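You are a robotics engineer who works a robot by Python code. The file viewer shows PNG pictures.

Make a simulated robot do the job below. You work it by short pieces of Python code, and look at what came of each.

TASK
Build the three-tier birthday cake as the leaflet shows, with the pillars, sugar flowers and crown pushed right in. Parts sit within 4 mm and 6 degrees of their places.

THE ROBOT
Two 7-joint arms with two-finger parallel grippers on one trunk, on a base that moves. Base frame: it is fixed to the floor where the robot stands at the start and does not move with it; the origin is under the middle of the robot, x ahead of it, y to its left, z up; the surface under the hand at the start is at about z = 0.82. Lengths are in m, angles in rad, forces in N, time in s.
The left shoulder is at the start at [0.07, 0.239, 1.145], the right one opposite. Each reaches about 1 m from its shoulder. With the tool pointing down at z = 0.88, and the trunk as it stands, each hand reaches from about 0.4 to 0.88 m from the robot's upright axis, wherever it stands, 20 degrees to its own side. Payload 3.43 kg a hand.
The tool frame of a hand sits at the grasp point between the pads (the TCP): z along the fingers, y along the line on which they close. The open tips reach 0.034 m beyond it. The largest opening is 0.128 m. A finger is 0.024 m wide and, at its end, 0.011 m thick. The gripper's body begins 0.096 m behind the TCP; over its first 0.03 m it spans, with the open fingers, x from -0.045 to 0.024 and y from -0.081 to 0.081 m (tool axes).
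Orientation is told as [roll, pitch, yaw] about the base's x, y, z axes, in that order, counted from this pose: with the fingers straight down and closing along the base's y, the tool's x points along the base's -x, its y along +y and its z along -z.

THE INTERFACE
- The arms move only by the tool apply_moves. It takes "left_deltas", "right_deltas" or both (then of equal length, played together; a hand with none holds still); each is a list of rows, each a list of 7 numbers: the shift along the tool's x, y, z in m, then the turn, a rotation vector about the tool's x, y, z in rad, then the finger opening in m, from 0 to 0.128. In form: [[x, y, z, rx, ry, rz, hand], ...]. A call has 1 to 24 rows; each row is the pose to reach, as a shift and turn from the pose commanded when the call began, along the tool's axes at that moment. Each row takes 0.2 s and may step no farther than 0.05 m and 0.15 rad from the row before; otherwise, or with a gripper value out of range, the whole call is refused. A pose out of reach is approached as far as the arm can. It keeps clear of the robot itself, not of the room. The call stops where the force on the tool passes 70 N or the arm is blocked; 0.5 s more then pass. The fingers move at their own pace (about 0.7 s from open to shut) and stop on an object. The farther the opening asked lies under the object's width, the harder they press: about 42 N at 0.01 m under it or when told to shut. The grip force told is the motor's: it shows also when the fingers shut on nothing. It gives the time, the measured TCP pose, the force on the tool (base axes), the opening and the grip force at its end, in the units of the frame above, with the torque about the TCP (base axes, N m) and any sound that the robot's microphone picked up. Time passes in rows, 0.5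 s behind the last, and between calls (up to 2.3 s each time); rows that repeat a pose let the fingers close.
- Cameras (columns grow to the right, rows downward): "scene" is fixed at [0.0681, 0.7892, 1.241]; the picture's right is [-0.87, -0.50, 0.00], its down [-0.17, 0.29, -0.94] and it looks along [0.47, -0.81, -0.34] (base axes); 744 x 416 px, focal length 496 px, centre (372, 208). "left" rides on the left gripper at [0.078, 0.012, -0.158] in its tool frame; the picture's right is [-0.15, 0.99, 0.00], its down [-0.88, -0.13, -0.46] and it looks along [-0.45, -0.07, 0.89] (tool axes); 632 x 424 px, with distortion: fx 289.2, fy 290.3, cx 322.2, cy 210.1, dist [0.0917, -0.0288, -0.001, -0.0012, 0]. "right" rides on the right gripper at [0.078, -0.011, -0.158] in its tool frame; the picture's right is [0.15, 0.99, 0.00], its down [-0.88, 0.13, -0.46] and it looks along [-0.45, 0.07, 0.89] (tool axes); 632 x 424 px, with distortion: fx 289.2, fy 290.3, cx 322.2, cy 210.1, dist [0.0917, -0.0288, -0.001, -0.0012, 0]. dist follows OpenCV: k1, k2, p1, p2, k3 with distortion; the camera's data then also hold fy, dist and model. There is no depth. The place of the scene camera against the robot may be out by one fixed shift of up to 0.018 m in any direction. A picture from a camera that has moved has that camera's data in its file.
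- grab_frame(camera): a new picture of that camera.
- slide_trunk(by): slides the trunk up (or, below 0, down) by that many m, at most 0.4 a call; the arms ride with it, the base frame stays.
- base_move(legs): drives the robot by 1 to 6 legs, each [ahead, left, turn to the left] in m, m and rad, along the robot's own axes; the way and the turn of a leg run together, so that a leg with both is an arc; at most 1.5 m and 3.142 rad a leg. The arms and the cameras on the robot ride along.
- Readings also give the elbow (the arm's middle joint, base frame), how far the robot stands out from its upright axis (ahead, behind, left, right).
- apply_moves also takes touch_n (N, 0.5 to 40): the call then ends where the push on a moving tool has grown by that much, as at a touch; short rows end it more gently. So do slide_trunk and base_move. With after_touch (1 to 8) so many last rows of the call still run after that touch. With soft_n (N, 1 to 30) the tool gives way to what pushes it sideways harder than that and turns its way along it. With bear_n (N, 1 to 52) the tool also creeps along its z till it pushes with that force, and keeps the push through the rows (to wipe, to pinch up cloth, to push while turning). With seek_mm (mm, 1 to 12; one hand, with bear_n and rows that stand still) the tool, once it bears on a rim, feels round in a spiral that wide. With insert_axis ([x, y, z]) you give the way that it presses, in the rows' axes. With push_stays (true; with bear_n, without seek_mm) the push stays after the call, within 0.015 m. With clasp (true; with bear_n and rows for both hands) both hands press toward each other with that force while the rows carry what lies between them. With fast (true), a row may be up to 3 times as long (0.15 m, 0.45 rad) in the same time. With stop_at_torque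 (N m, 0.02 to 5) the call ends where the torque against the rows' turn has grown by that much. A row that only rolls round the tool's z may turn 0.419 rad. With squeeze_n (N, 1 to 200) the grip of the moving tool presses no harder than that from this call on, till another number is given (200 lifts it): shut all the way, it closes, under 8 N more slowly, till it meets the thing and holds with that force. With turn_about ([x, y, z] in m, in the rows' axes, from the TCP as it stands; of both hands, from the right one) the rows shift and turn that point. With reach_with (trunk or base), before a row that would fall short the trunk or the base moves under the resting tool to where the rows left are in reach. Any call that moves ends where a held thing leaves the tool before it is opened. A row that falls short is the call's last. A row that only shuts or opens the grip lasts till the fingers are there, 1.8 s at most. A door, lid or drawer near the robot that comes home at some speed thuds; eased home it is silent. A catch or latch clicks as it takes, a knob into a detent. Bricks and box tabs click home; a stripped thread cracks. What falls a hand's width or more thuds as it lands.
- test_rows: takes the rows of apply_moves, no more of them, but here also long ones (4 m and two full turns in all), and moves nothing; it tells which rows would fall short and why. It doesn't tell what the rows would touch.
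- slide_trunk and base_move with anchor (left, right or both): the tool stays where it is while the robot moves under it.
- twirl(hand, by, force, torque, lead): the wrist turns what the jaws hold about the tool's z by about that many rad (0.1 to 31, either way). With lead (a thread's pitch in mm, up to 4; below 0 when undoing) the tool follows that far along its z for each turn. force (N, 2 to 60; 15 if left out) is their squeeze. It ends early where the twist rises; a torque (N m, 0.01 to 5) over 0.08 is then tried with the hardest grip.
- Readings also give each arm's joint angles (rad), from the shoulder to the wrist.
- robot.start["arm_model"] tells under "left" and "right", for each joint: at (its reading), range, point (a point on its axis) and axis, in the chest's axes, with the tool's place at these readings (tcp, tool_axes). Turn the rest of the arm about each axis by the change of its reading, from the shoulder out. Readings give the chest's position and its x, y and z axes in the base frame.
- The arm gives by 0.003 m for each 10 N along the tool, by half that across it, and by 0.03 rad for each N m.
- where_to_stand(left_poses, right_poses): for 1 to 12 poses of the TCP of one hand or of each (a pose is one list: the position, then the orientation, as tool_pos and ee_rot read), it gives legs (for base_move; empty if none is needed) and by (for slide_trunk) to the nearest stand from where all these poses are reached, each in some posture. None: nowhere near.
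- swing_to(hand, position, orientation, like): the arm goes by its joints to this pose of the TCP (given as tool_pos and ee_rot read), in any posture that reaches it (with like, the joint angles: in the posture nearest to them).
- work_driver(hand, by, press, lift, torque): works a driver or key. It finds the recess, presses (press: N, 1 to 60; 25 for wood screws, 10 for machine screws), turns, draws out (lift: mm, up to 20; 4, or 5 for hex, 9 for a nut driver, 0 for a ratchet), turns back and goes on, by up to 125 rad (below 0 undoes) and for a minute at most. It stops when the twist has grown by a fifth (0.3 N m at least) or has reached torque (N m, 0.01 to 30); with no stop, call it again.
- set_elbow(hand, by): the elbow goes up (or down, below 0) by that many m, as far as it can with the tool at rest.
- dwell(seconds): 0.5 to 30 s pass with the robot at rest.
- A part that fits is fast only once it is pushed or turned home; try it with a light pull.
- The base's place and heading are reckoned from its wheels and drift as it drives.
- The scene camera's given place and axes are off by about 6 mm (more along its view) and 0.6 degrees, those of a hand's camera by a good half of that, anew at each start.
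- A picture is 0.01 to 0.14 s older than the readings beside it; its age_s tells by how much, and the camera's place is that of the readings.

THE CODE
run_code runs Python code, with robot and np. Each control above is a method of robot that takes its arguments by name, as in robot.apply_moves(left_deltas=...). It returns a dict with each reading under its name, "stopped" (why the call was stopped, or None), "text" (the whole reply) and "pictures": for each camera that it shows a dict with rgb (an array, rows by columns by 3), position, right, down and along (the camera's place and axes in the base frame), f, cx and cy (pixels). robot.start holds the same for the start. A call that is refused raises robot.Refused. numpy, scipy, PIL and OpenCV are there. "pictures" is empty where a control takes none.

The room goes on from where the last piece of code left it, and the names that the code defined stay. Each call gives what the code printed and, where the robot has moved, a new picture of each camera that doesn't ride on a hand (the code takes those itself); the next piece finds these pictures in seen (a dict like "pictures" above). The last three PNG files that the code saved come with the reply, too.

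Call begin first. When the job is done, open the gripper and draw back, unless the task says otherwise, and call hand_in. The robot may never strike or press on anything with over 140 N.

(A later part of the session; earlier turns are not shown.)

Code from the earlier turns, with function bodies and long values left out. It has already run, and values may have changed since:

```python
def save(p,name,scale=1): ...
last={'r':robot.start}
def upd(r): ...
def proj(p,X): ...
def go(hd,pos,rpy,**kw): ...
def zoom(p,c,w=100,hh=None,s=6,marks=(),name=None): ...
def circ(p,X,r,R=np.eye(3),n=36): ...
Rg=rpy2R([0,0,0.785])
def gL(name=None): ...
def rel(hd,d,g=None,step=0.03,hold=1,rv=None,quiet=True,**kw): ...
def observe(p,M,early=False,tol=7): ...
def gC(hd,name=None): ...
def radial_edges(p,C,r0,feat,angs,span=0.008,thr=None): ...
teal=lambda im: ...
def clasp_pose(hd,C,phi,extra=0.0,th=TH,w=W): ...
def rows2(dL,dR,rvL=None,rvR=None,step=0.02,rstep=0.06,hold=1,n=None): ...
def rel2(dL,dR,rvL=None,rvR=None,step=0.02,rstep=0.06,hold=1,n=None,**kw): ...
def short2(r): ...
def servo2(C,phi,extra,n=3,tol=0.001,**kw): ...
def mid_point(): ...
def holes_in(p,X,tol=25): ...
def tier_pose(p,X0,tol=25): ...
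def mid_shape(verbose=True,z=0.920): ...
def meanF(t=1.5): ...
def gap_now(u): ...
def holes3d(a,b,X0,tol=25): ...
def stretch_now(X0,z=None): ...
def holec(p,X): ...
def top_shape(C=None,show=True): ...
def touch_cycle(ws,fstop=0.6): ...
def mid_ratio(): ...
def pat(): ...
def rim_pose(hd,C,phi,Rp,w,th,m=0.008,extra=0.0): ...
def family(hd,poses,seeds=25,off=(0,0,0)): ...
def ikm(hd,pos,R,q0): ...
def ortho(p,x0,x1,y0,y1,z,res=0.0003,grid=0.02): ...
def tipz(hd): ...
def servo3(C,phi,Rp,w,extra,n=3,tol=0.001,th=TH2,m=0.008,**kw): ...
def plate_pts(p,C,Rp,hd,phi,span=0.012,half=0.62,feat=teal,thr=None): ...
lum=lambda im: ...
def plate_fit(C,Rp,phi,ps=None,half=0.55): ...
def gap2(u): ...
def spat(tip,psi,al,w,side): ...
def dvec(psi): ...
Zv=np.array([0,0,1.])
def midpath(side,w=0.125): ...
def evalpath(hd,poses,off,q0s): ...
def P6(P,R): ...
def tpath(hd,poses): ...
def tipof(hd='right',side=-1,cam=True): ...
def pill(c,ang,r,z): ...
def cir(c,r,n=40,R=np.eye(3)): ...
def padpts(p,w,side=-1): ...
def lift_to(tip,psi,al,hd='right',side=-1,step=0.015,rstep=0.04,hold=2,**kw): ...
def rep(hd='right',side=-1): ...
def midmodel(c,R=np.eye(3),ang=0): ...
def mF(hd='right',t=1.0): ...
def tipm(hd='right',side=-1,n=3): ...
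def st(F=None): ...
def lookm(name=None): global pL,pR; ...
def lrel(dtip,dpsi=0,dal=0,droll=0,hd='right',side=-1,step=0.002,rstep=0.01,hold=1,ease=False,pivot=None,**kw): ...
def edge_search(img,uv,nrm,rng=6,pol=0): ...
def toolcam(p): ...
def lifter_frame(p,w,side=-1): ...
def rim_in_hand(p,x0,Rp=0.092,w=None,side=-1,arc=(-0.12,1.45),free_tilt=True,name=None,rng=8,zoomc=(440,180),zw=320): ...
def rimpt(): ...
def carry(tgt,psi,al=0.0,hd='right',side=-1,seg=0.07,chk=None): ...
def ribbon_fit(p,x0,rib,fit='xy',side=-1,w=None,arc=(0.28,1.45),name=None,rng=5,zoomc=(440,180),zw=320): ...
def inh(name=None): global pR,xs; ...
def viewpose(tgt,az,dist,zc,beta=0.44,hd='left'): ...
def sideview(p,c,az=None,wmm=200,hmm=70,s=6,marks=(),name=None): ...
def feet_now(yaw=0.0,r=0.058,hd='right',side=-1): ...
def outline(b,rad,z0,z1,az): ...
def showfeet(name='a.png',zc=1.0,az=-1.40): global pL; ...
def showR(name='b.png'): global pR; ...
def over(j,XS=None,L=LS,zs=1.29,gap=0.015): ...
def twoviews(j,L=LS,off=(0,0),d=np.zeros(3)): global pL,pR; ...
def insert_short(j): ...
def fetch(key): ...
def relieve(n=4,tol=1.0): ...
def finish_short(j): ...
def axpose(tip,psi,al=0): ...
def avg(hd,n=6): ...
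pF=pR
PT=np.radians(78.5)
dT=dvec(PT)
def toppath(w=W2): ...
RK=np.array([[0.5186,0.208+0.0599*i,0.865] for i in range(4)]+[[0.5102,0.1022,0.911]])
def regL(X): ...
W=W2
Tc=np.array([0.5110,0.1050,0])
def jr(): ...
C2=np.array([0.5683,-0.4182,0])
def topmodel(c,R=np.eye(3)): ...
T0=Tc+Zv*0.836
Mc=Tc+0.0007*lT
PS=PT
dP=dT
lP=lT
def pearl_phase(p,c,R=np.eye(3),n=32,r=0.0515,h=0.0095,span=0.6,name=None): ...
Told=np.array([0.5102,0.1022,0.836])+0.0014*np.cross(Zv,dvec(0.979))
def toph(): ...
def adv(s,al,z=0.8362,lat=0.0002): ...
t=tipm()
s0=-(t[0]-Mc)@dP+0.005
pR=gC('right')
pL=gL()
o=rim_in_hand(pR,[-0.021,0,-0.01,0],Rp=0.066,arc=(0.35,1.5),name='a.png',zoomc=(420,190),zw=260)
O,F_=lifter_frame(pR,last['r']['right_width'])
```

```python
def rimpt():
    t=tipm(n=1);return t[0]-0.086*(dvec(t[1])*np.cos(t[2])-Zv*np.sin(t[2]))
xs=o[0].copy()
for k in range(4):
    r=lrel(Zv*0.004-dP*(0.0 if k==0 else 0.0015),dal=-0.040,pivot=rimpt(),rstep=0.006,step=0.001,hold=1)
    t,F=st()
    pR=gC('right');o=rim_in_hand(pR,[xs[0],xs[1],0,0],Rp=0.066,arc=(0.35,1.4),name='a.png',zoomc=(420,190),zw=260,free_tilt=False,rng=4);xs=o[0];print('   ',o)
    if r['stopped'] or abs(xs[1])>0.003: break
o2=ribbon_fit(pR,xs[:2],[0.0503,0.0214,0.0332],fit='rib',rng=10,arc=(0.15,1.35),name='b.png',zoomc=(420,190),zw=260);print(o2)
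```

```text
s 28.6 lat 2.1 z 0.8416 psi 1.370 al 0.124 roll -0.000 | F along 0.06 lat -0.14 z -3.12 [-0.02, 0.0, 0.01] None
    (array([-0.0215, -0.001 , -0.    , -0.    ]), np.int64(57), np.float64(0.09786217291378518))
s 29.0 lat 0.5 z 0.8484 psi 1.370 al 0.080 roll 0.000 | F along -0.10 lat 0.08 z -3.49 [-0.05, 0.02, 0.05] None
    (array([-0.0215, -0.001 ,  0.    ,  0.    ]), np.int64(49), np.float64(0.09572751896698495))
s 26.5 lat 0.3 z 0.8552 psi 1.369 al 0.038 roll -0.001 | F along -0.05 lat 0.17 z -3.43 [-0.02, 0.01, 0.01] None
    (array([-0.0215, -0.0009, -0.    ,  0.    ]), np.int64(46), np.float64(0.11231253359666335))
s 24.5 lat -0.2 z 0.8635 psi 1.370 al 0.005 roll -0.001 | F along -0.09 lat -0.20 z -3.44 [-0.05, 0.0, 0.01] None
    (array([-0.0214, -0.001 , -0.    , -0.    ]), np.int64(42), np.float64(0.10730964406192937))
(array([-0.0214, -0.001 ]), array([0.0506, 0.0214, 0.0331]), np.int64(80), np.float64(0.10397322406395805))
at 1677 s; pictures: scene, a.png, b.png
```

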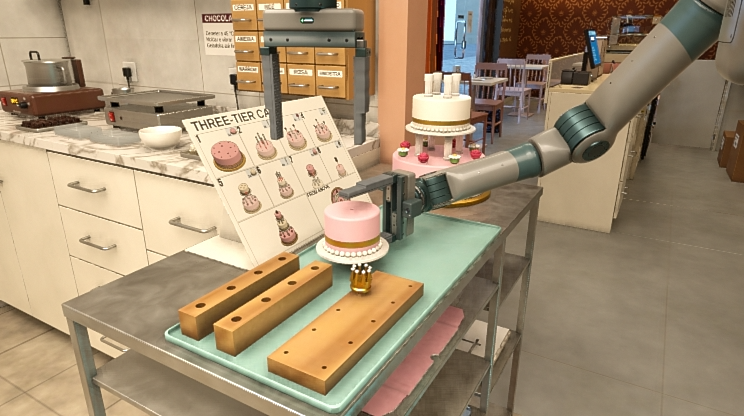

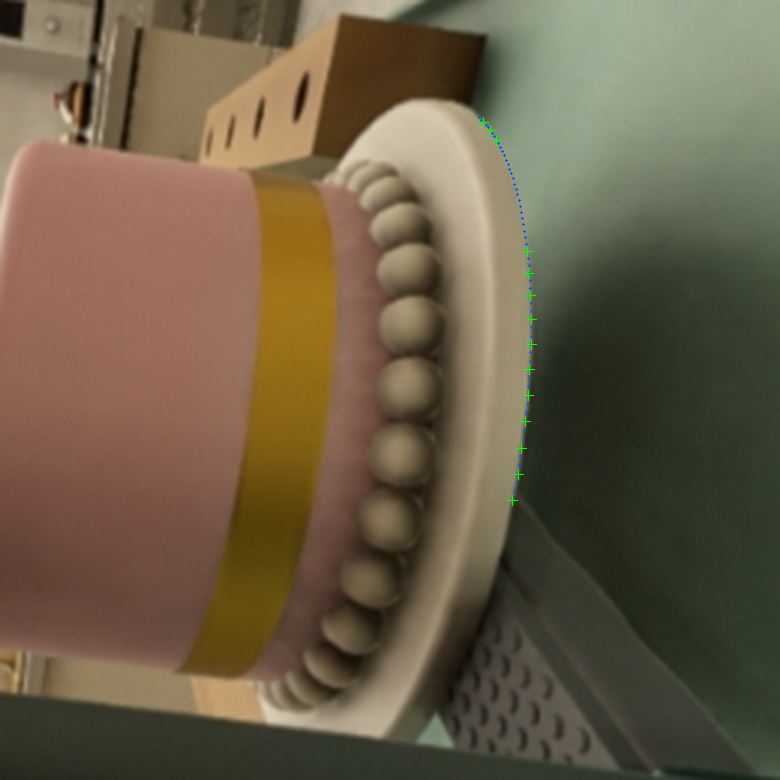

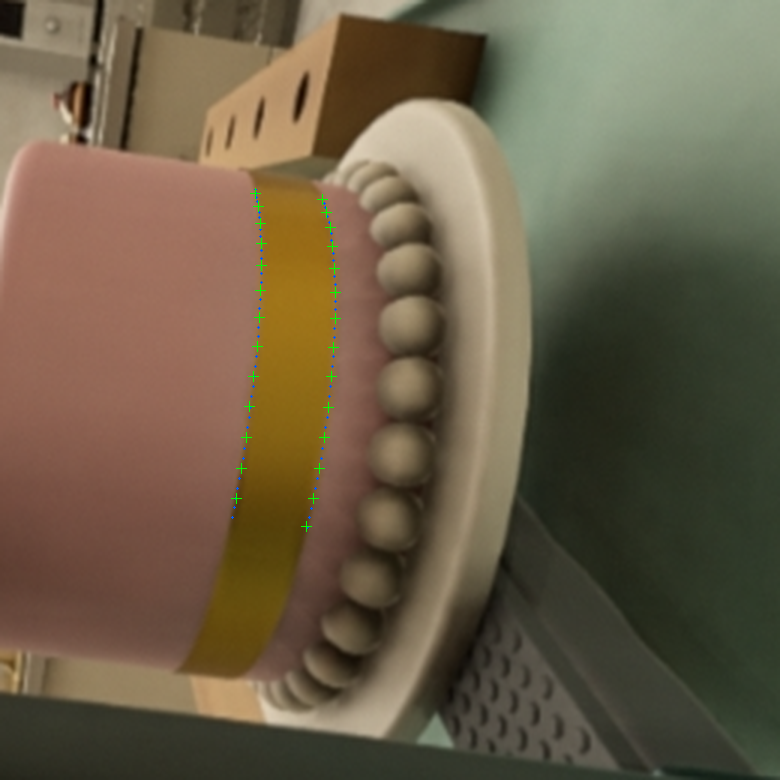

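```python
RIB=o2[1];xs=np.r_[o2[0],0,0]
def inh(name=None):
    global pR,xs
    pR=gC('right');o=ribbon_fit(pR,xs,RIB,name=name,arc=(0.15,1.35),zoomc=(420,190),zw=260);xs=np.r_[o[0],0,0]
    O,F_=lifter_frame(pR,last['r']['right_width']);ph=np.degrees(pearl_phase(pR,O+F_@np.r_[xs[:2],0.001],F_,n=30)[0])
    print('   in hand: along %.1f lat %.1f n %d rms %.2f pearl %.2f'%(xs[0]*1000,xs[1]*1000,o[2],o[3],ph));return o
r=go('left',[0.48,0.26,1.25],[0,0,-1.3],quiet=True,step=0.012);inh()
for tip,psi in [(Tc+0.015*dT+Zv*0.90,PT),(Tc+0.005*dT+Zv*0.96,PT),([0.52,-0.02,1.03],1.0),([0.525,-0.09,1.12],0.7),([0.53,-0.17,1.17],0.45),([0.56,-0.3,1.17],0.2),(C2+np.array([0.0205,0.0005,1.17]),0)]:
    ok=carry(tip,psi,seg=0.065)
    if not ok: break
print(ok);jr();save(pR,'r.png',2)
```

```text
in hand: along -21.4 lat -1.0 n 80 rms 0.09 pearl -0.61
tip [0.5138 0.1206 0.9005] psi 1.368 al -0.006 roll 0.000 F [-0.5, -0.1, -3.2] T [-0.04, 0.03, -0.02] None
   in hand: along -21.4 lat -1.0 n 80 rms 0.09 pearl -0.64
tip [0.5108 0.1108 0.96  ] psi 1.375 al -0.001 roll 0.002 F [0.5, 0.2, -3.2] T [-0.01, 0.0, 0.01] None
   in hand: along -21.3 lat -1.0 n 80 rms 0.09 pearl -0.72
tip [0.5134 0.065  0.9833] psi 1.255 al 0.005 roll -0.000 F [0.1, 0.4, -4.0] T [-0.06, 0.03, 0.0] None
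   in hand: along -21.3 lat -1.1 n 80 rms 0.14 pearl -0.83
tip [0.5157 0.0221 1.0067] psi 1.121 al -0.001 roll -0.001 F [-0.7, 0.5, -2.4] T [-0.05, 0.03, 0.0] None
   in hand: along -21.4 lat -1.1 n 80 rms 0.16 pearl -0.84
tip [ 0.521  -0.0207  1.0304] psi 1.004 al -0.001 roll 0.002 F [0.1, -0.3, -3.6] T [-0.04, 0.0, 0.04] None
   in hand: along -21.3 lat -1.0 n 80 rms 0.15 pearl -0.80
tip [ 0.5231 -0.0548  1.0762] psi 0.849 al -0.001 roll 0.005 F [0.3, 0.0, -3.8] T [-0.03, 0.01, 0.02] None
   in hand: along -21.3 lat -1.0 n 80 rms 0.15 pearl -0.84
tip [ 0.5252 -0.0899  1.1179] psi 0.699 al -0.002 roll -0.005 F [-0.2, 0.2, -3.5] T [-0.05, 0.03, 0.0] None
   in hand: along -21.3 lat -1.0 n 80 rms 0.16 pearl -0.94
tip [ 0.5279 -0.1298  1.1444] psi 0.580 al 0.003 roll -0.001 F [0.6, -0.4, -3.5] T [-0.06, 0.03, 0.0] None
   in hand: along -21.3 lat -1.0 n 80 rms 0.20 pearl -0.96
tip [ 0.5285 -0.1697  1.1682] psi 0.446 al 0.003 roll 0.007 F [-0.3, 0.2, -3.7] T [0.02, 0.04, 0.0] None
   in hand: along -21.3 lat -1.0 n 80 rms 0.19 pearl -1.05
tip [ 0.5401 -0.2147  1.1701] psi 0.364 al -0.007 roll -0.000 F [0.5, -0.1, -3.1] T [-0.01, 0.01, 0.01] None
   in hand: along -21.3 lat -1.0 n 80 rms 0.17 pearl -1.11
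tip [ 0.5497 -0.2569  1.1704] psi 0.285 al 0.001 roll -0.003 F [-0.2, -0.3, -4.3] T [0.02, 0.04, 0.02] None
   in hand: along -21.2 lat -1.1 n 80 rms 0.20 pearl -1.23
tip [ 0.5605 -0.3015  1.1692] psi 0.199 al 0.003 roll -0.001 F [0.6, 0.2, -3.6] T [-0.02, 0.06, 0.0] None
   in hand: along -21.3 lat -1.0 n 80 rms 0.20 pearl -1.19
tip [ 0.5734 -0.3582  1.1705] psi 0.097 al -0.004 roll -0.001 F [0.6, 0.0, -3.8] T [0.03, 0.05, 0.04] None
   in hand: along -21.3 lat -1.0 n 80 rms 0.18 pearl -1.22
tip [ 0.5881 -0.4194  1.169 ] psi 0.001 al 0.005 roll 0.004 F [-0.4, -0.3, -3.3] T [0.03, 0.07, 0.0] None
   in hand: along -21.3 lat -1.0 n 80 rms 0.20 pearl -1.29
True
     q [0.74, 1.236, -1.059, 2.161, -0.445, -0.88, 0.126] elbow [0.0731, -0.6557, 1.2657] chest z 1.3789
at 1729 s; pictures: scene, r.png
```

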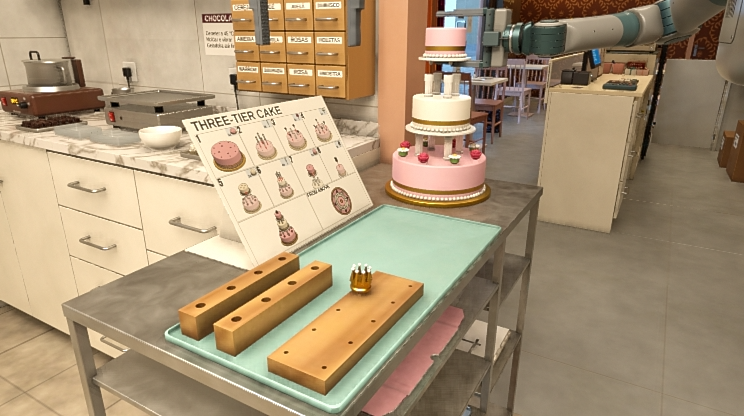

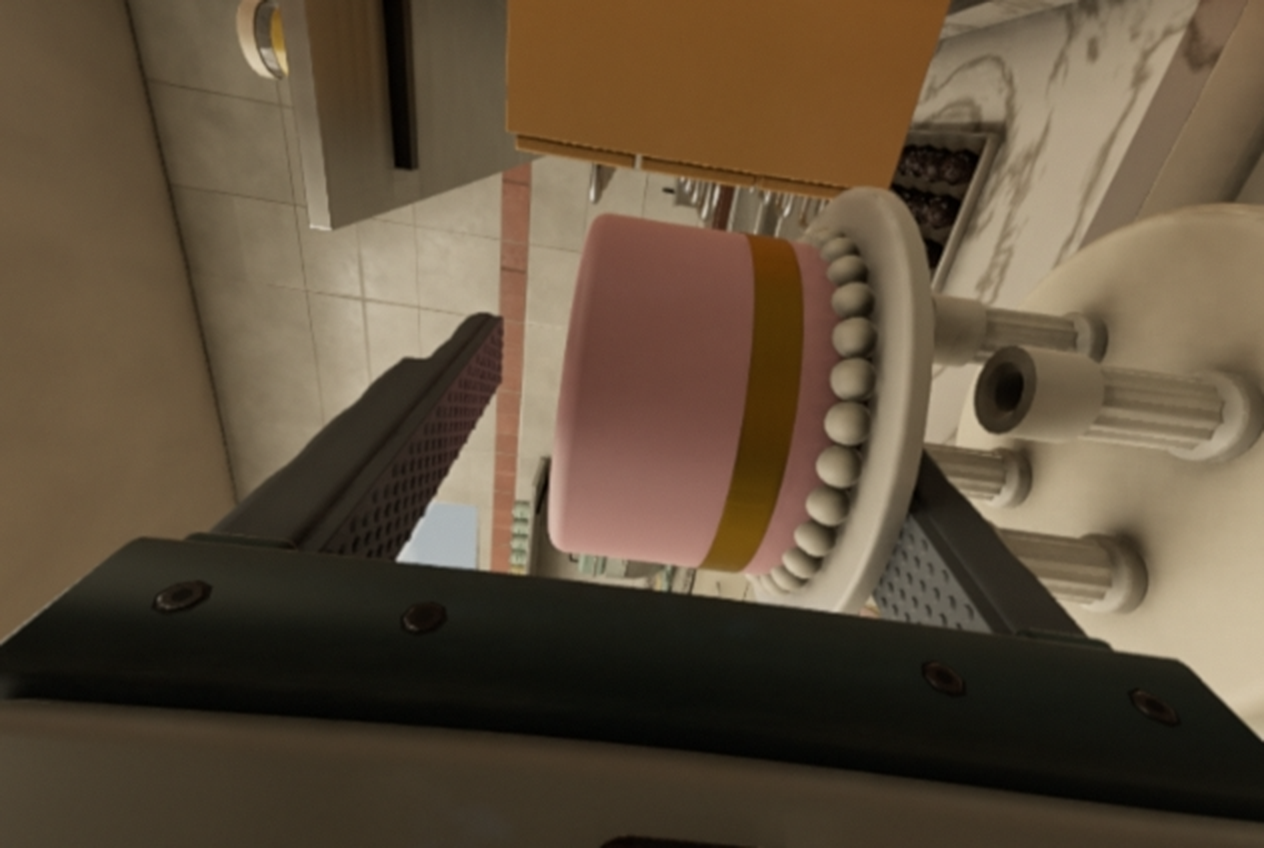

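```python
P1,R1=viewpose(C2,-1.40,0.325,1.150)
Pv=P1+np.array([-0.02,0.12,0.06])
print(tpath('left',[(Pv,R1),(P1,R1)]))
r=go('left',Pv,R1,quiet=True,step=0.015,rstep=0.05);print(r['stopped'],r['left_joint angles'],r['left_elbow']);inh()
r=go('left',P1,R1,quiet=True,step=0.010,hold=2);print(r['stopped'],r['left_joint angles'],r['left_elbow'],r['chest position']);rep();inh()
def showfeet2(name='a.png',zc=1.142,yaw=0.0):
    global pL
    pL=avg('left',3);v=C2-pL['position'];az=np.arctan2(v[1],v[0]);Ft,F=feet_now(yaw,0.037);PL=pill(C2,0,0.037,1.132)
    im,topx=sideview(pL,C2+Zv*zc,None,120,70,10,marks=[np.vstack([outline(b,0.011,-0.015,0,az) for b in PL]),np.vstack([outline(b,0.0047,-0.012,0,az) for b in Ft])],name=name)
    print('feet-pillars (mm)',np.round((Ft-PL)*1000,1).tolist());print('px pillars',np.round(topx(PL)[:,0]),'feet',np.round(topx(Ft)[:,0]))
showfeet2(zc=1.15)
```

```text
every row is in reach
None [1.393, 0.442, -1.497, 1.735, 1.646, -0.473, -0.264] [0.3453, 0.3726, 1.3124]
   in hand: along -21.3 lat -1.0 n 80 rms 0.20 pearl -1.31
None [1.337, 0.147, -1.557, 1.442, 1.593, -0.4, -0.279] [0.3685, 0.2501, 1.2808] [-0.1133, -0.0233, 1.3791]
tip [ 0.5883 -0.4192  1.1697] psi 0.002 al 0.005 roll 0.004 F [0.9, 0.7, -3.7] T [-0.02, 0.01, 0.0] None
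   in hand: along -21.3 lat -1.0 n 80 rms 0.21 pearl -1.32
feet-pillars (mm) [[-1.3, -2.0, 37.8], [-1.3, -2.1, 38.0], [-1.2, -2.1, 37.8], [-1.2, -2.0, 37.6]]
px pillars [274. 832. 885. 408.] feet [293. 848. 899. 423.]
at 1740 s; pictures: scene, a.png
```

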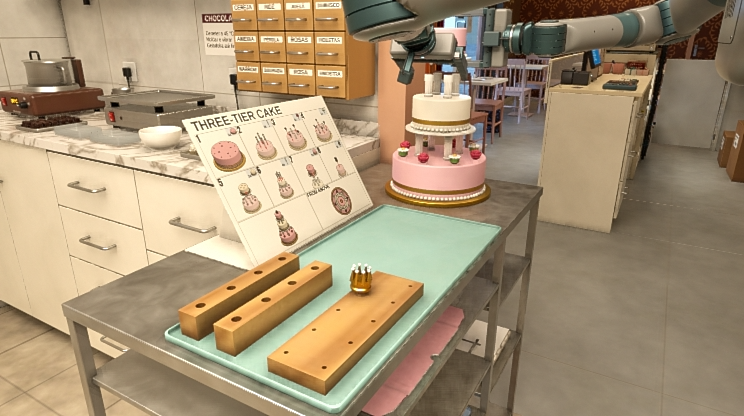

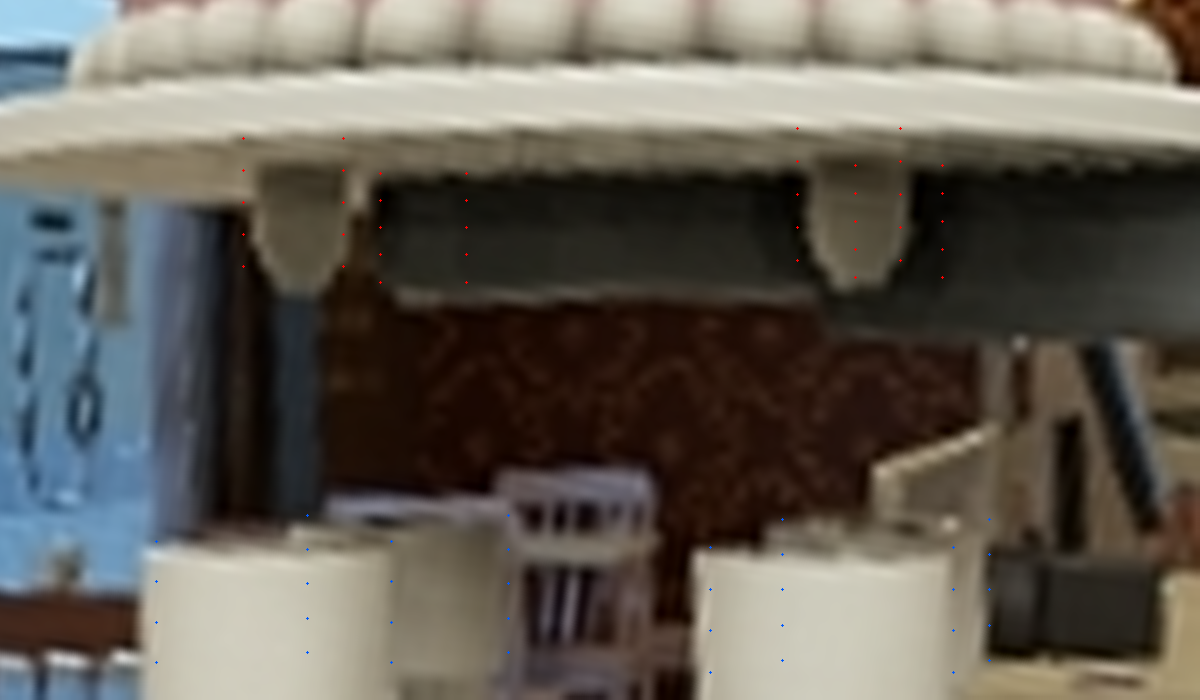

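```python
P4,R4=viewpose(C2,-1.40,0.335,1.09,beta=0.28)
r=go('left',P4,R4,quiet=True,step=0.008,rstep=0.03,hold=2);print(r['stopped'],r['left_joint angles']);inh()
showfeet2(zc=1.15)
```

```text
None [1.143, 0.19, -1.429, 1.435, 1.721, -0.335, -0.6]
   in hand: along -21.3 lat -1.0 n 80 rms 0.20 pearl -1.28
feet-pillars (mm) [[-1.3, -1.7, 38.0], [-1.3, -1.8, 38.3], [-1.2, -1.8, 38.1], [-1.2, -1.7, 37.8]]
px pillars [275. 831. 886. 406.] feet [294. 848. 899. 421.]
at 1743 s; pictures: scene, a.png
```

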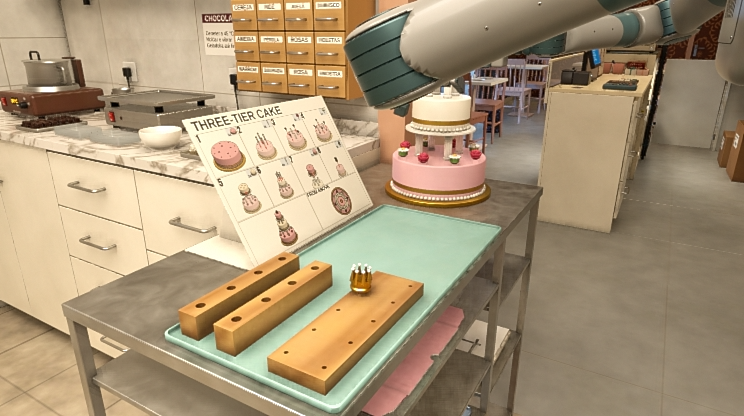

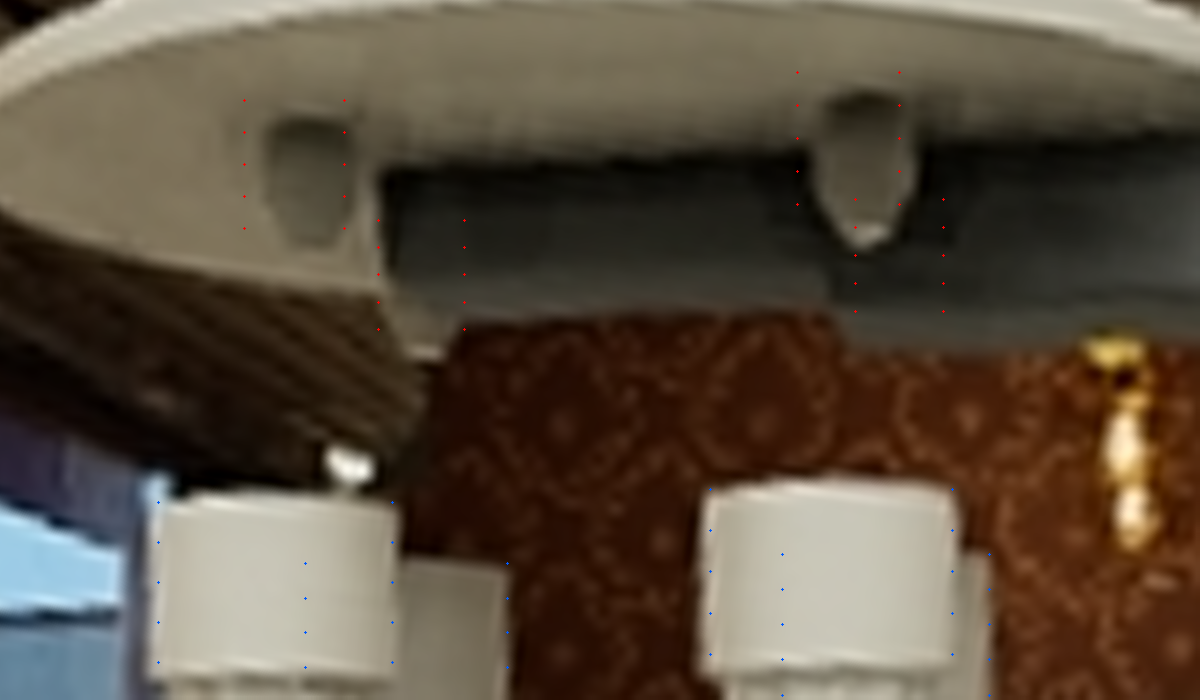

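```python
def showR2(name='b.png'):
    global pR
    pR=gC('right');PL=pill(C2,0,0.037,1.132)
    pts=np.vstack([cir(x-Zv*h,0.011,36) for x in PL[2:] for h in(0,0.017)]+[cir(x-Zv*0.055,0.011,36) for x in PL])
    zoom(pR,(535,220),194,200,5,marks=[proj(pR,pts)],name=name)
r=go('left',*viewpose(C2,-1.40,0.33,1.128,beta=0.40),quiet=True,step=0.008,rstep=0.03,hold=2)
t=tipm();r=lrel(np.array([0.5908,-0.4178,1.156])-t[0],dpsi=-0.012-t[1],dal=-t[2]*0.7,droll=-t[3]*0.7,step=0.002,ease=True,touch_n=3);print(r['stopped']);rep();inh()
showfeet2(zc=1.142,yaw=0.023);showR2()
```

```text
None
tip [ 0.5914 -0.418   1.1558] psi -0.015 al -0.002 roll 0.004 F [-0.3, 0.3, -3.9] T [-0.01, 0.02, 0.02] None
   in hand: along -21.3 lat -0.9 n 80 rms 0.18 pearl -1.25
feet-pillars (mm) [[1.5, -0.2, 23.9], [1.5, -0.7, 23.8], [1.9, -0.7, 23.6], [1.9, -0.2, 23.7]]
px pillars [276. 834. 884. 404.] feet [261. 818. 866. 388.]
at 1747 s; pictures: scene, a.png, b.png
```

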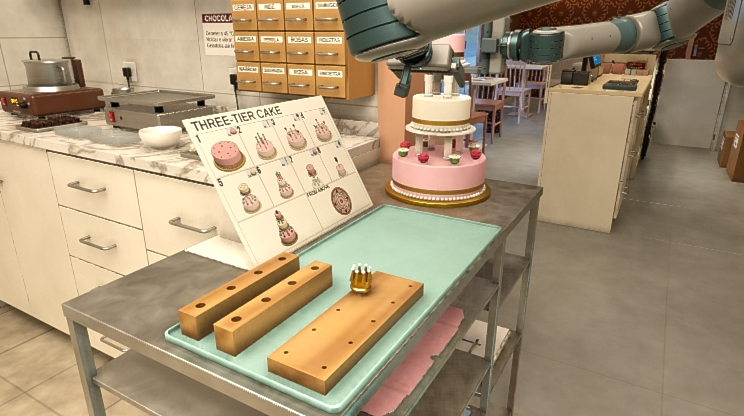

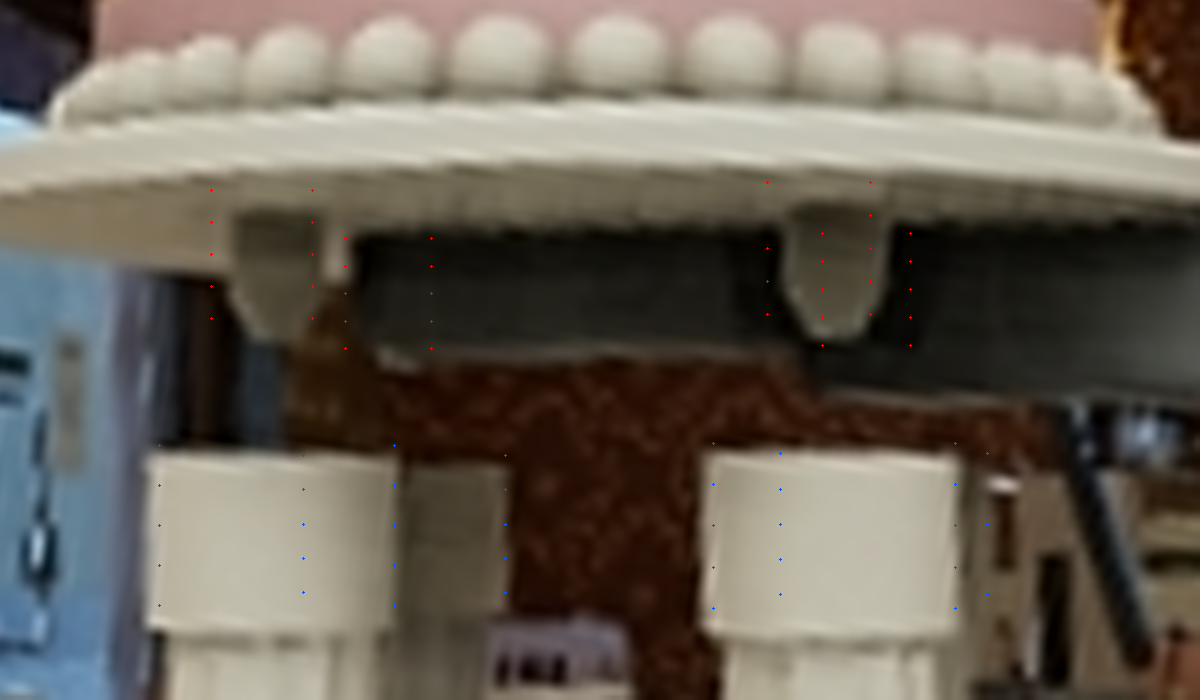

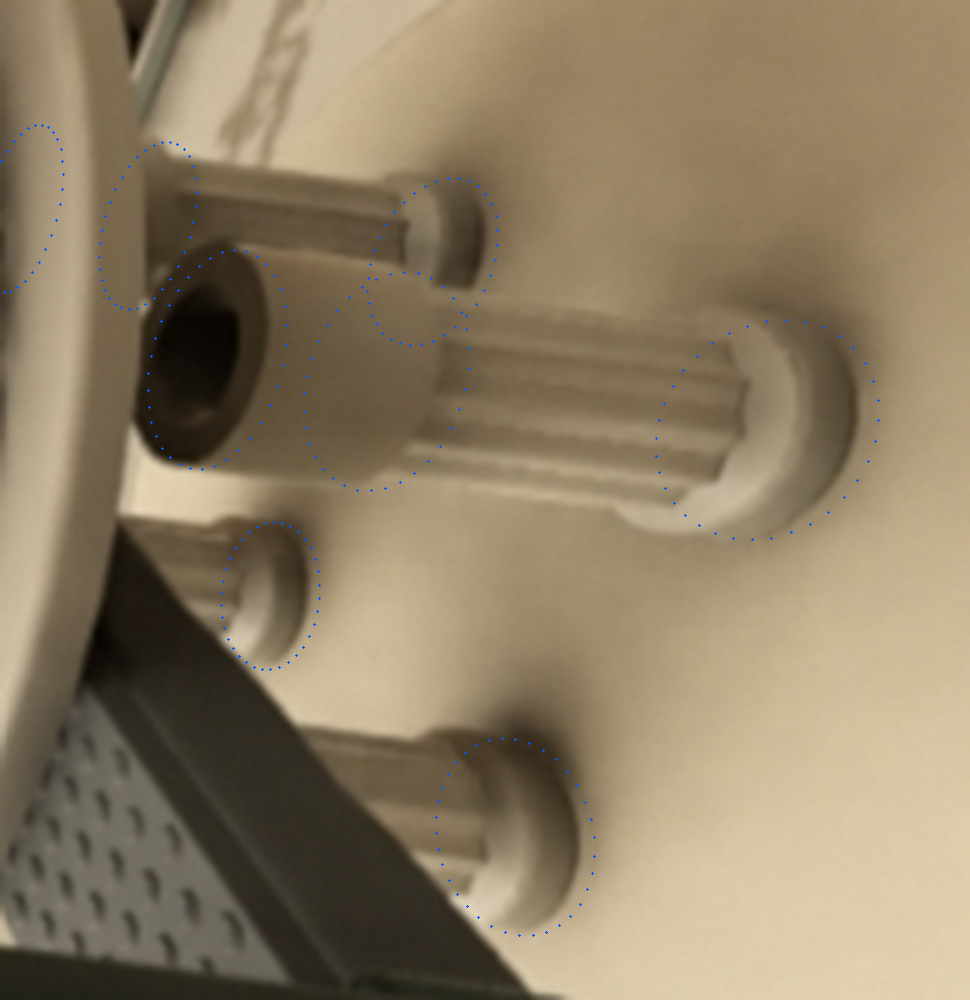

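```python
for k in range(10):
    t=tipm();ey=-0.4180-t[0][1]
    r=lrel(np.array([0,np.clip(ey*0.5,-0.0005,0.0005) if abs(ey)>0.0008 else 0,-0.003]),step=0.001,touch_n=6)
    F=mF();t=tipm();print(k,np.round(t[0],4),np.round(t[1:],3),F,r['stopped'],r.get('heard'))
    if F[2]>-1.2 or np.linalg.norm(F[:2])>1.5 or r['stopped']: break
inh();showfeet2(zc=1.135,yaw=0.023)
```

```text
0 [ 0.5925 -0.4186  1.1521] [-0.016 -0.003  0.004] [ 0.09 -0.04 -3.46] None None
1 [ 0.5897 -0.4192  1.1494] [-0.017 -0.003  0.003] [-0.29  0.21 -3.35] None None
2 [ 0.5918 -0.4172  1.1451] [-0.017 -0.004  0.003] [ 0.22 -0.56 -3.32] None None
3 [ 0.5903 -0.4171  1.1429] [-0.016 -0.003  0.003] [ 0.01  0.22 -3.56] None None
4 [ 0.5903 -0.418   1.1388] [-0.016 -0.005  0.002] [ 0.23  0.05 -3.21] None None
5 [ 0.5915 -0.4176  1.1371] [-0.016 -0.003  0.002] [-0.08  0.66 -3.19] None None
6 [ 0.5909 -0.417   1.1338] [-0.016 -0.003  0.003] [ 0.13  0.03 -3.53] None None
7 [ 0.5905 -0.4183  1.132 ] [-0.016 -0.003  0.003] [ 0.14  0.07 -0.13] None None
   in hand: along -17.2 lat -0.3 n 80 rms 0.26 pearl -2.16
feet-pillars (mm) [[4.8, 0.1, 0.1], [4.8, -0.3, -0.1], [5.1, -0.3, -0.2], [5.1, 0.1, -0.0]]
px pillars [276. 834. 884. 404.] feet [227. 782. 836. 358.]
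at 1764 s; pictures: scene, a.png
```

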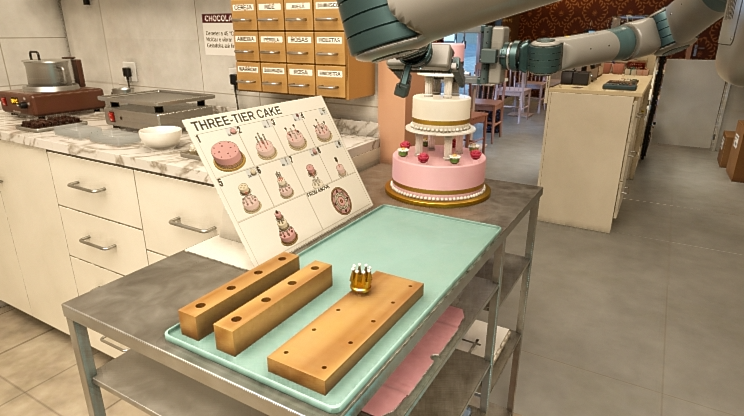

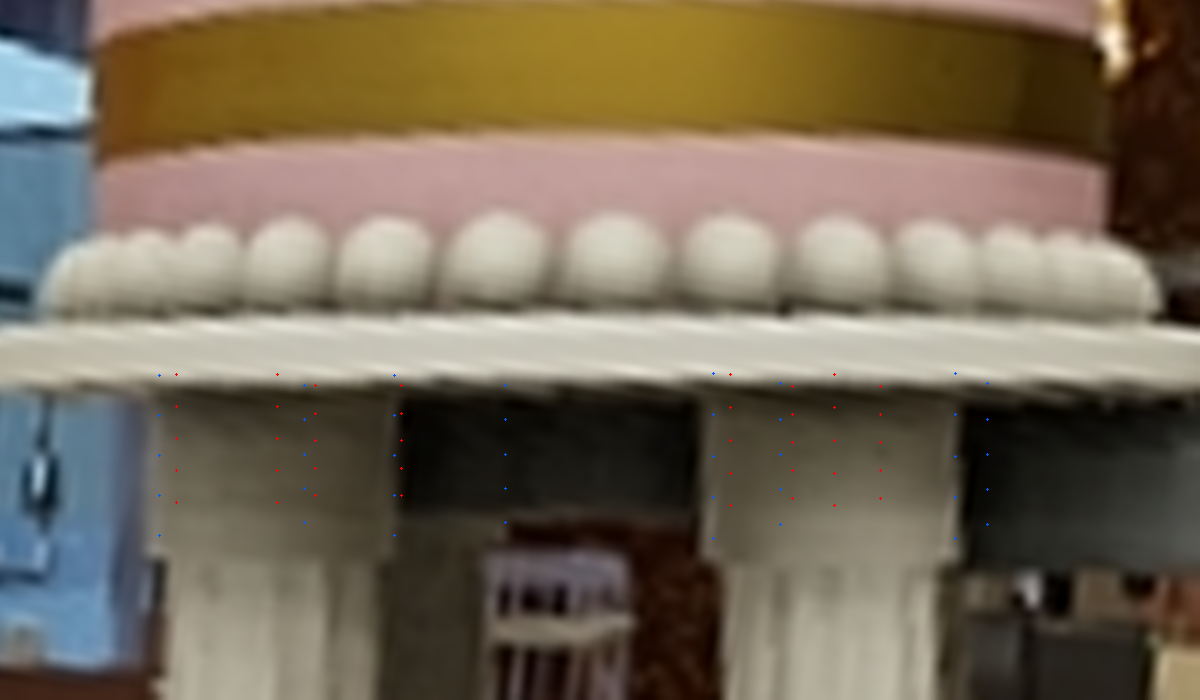

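```python
r=lrel([0,0,-0.005],step=0.001,touch_n=3);rep();print(r.get('heard'))
print(tpath('right',[spat(C2-0.095*dvec(0)+Zv*1.127,0,0,W,-1)]))
for k,d in enumerate((0.02,0.025,0.03,0.04)):
    t=tipm();ey=np.clip((-0.4180-t[0][1])*0.5,-0.0005,0.0005)
    r=lrel([-d,ey,0],step=0.003,touch_n=3);rep()
    if r['stopped'] or r.get('heard'): print(r.get('heard'));break
jr()
pL=avg('left',3);sideview(pL,C2+Zv*1.12,None,200,200,5,name='a.png')
pR=gC('right');save(pR,'r.png',2)
```

```text
tip [ 0.59   -0.4162  1.1273] psi -0.015 al -0.003 roll 0.002 F [0.2, -0.7, 0.4] T [-0.02, -0.04, -0.01] None
None
every row is in reach
tip [ 0.5711 -0.4176  1.1276] psi -0.015 al -0.004 roll 0.002 F [-0.1, 0.9, 0.3] T [0.01, 0.03, 0.04] None
tip [ 0.5461 -0.4172  1.1255] psi -0.017 al -0.002 roll 0.002 F [0.3, 0.0, 0.3] T [0.01, -0.02, -0.02] None
tip [ 0.5152 -0.4182  1.1287] psi -0.018 al -0.004 roll 0.003 F [-0.3, 0.9, -0.4] T [0.01, 0.02, 0.02] None
tip [ 0.4752 -0.419   1.1272] psi -0.018 al -0.003 roll 0.002 F [-0.4, -0.6, 0.5] T [-0.04, 0.0, -0.02] None
     q [0.445, 1.372, -1.063, 2.386, -0.737, -1.077, 0.3] elbow [0.0149, -0.675, 1.2835] chest z 1.3769
at 1776 s; pictures: scene, a.png, r.png
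```

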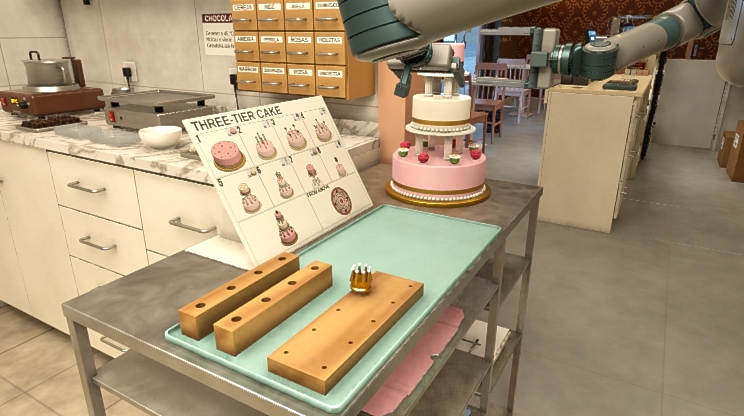

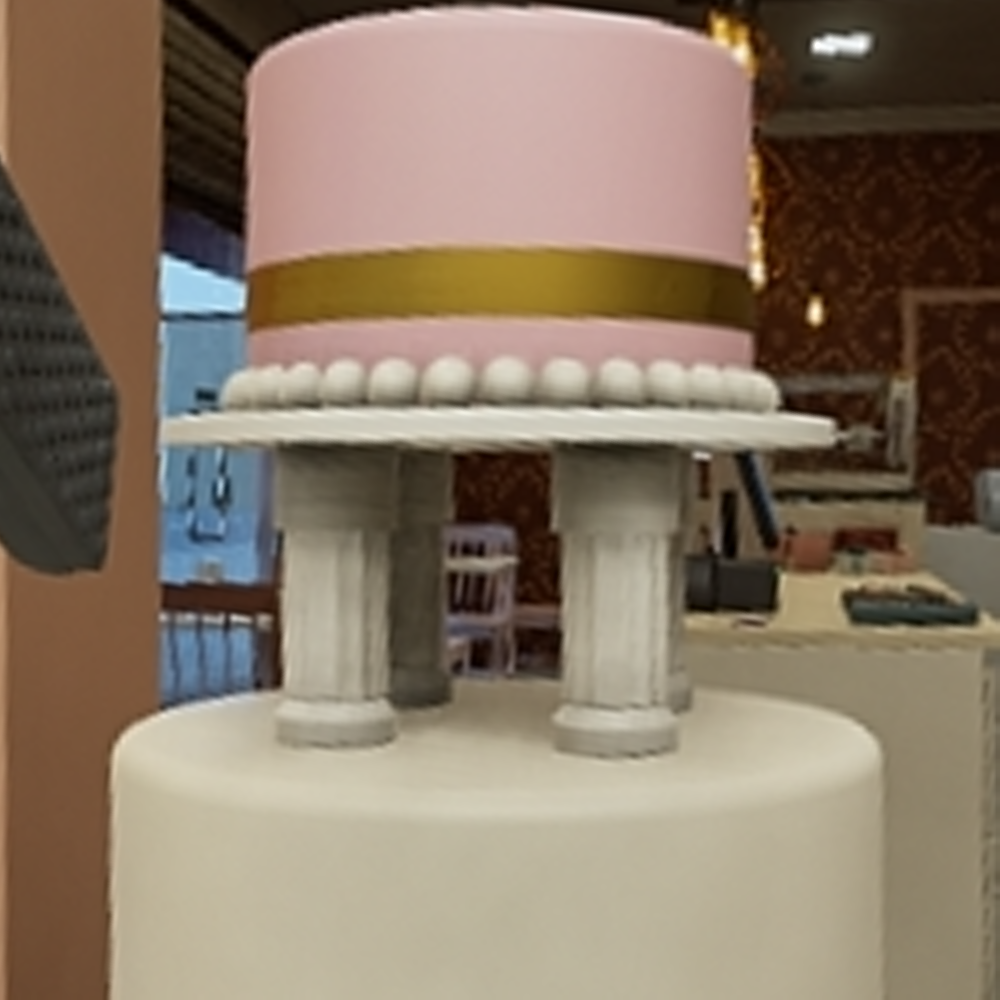

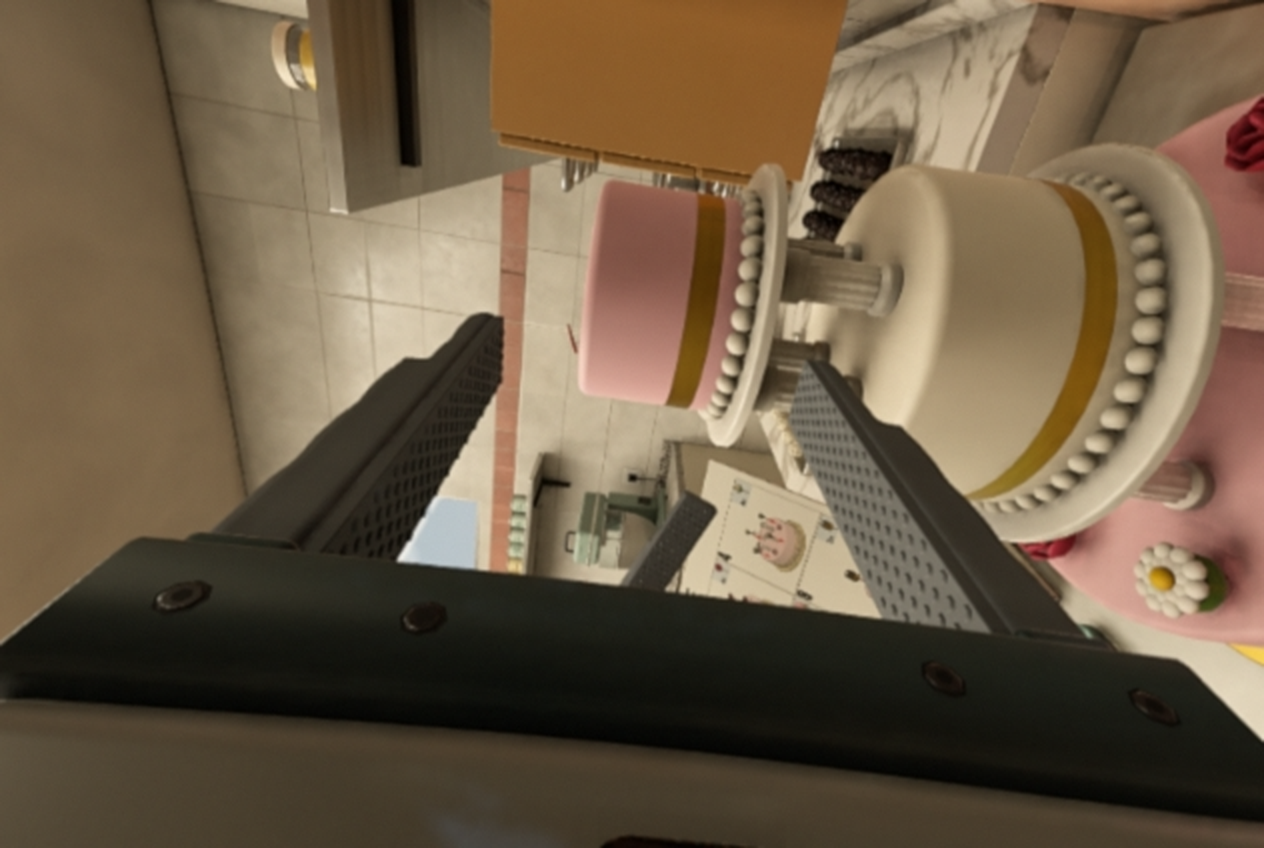

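```python
r=go('left',Pv,R1,quiet=True,step=0.015);print(r['stopped'],r['left_joint angles'])
r=go('left',[0.46,0.24,1.22],[0,0,-1.2],quiet=True,step=0.03,rstep=0.08);print(r['stopped'],r['left_joint angles'])
wp=[([0.445,-0.39,1.13],0.4),([0.39,-0.30,1.12],1.0)]
print(tpath('right',[spat(t,p,0,W,-1) for t,p in wp]))
for t,p in wp: lift_to(t,p,0,step=0.015,rstep=0.05);rep();jr()
r=upd(robot.slide_trunk(by=0.055));print(r['chest position'],r['trunk travel left (down, up)'],r['stands out']);rep()
```

```text
None [1.41, 0.442, -1.517, 1.744, 1.625, -0.457, -0.223]
None [1.909, 0.812, -1.826, 1.871, 1.784, -1.497, -0.182]
every row is in reach
tip [ 0.4432 -0.3897  1.1292] psi 0.397 al -0.002 roll -0.003 F [-0.1, 0.5, 0.2] T [-0.02, -0.03, 0.01] None
     q [0.41, 1.566, -1.1, 2.276, -1.295, -0.661, 0.908] elbow [-0.0241, -0.6895, 1.358] chest z 1.3788
tip [ 0.39   -0.3028  1.1205] psi 0.998 al 0.001 roll 0.006 F [-0.2, -0.3, 0.3] T [0.01, 0.0, 0.02] None
     q [0.483, 1.511, -1.084, 2.098, -2.595, -0.576, 2.135] elbow [-0.0084, -0.6881, 1.3346] chest z 1.3788
[-0.1161, -0.0212, 1.4314] [-0.914, 0.026] [0.656, 0.299, 0.605, 0.74]
tip [ 0.391  -0.3012  1.1736] psi 1.001 al 0.002 roll 0.005 F [-0.2, -0.1, -0.1] T [0.0, 0.01, -0.01] None
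at 1790 s; pictures: scene
```

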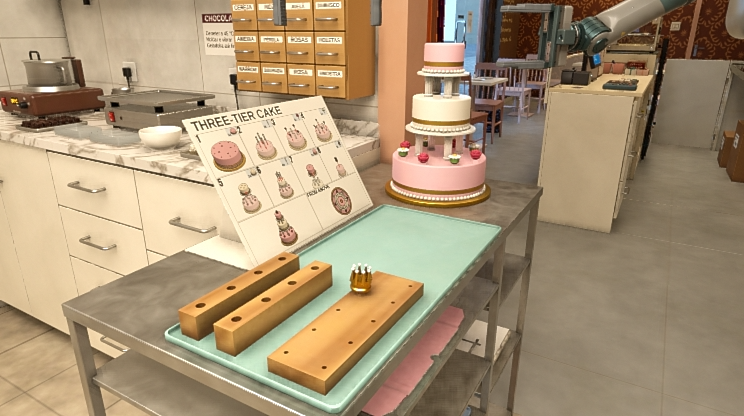

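```python
r=upd(robot.base_move(legs=[[0.0,-0.28,0.0],[0.06,0,0]]));print(r['stopped'],r['robot x, y, heading'],r['chest position'],r['left_tool_pos']);rep()
r=go('left',[0.47,0.24,1.13],[0,0,-1.2],quiet=True,hold=2);print(r['left_joint angles']);print(regL(RK[:4]))
CR=np.array([0.4265,0.2115,0.891])
r=go('left',[0.43,0.21,1.05],Rg,quiet=True,g=0.06);print(r['left_joint angles'])
r=go('left',[0.4275,0.2125,0.955],Rg,quiet=True,hold=2)
pL=gL();c=proj(pL,CR)[0];zoom(pL,c,130,130,7,marks=[circ(pL,CR,0.017),circ(pL,CR-Zv*0.036,0.017)],name='a.png')
pR=gC('right');save(pR,'r.png',2)
```

```text
None [-0.0547, -0.3067, 0.003] [-0.055, -0.3057, 1.432] [0.5189, -0.0442, 1.2785]
tip [ 0.4516 -0.5858  1.1752] psi 1.004 al 0.001 roll 0.003 F [0.0, -0.3, 0.7] T [-0.01, -0.03, 0.0] None
[1.733, 1.295, -1.962, 1.716, 1.581, -1.335, -0.794]
{0: array([3.4, 2.4]), 1: array([3.1, 2.2]), 2: array([2.9, 1.9])}
[1.534, 1.314, -1.95, 1.836, 1.447, -1.173, 1.321]
at 1801 s; pictures: scene, a.png, r.png
```

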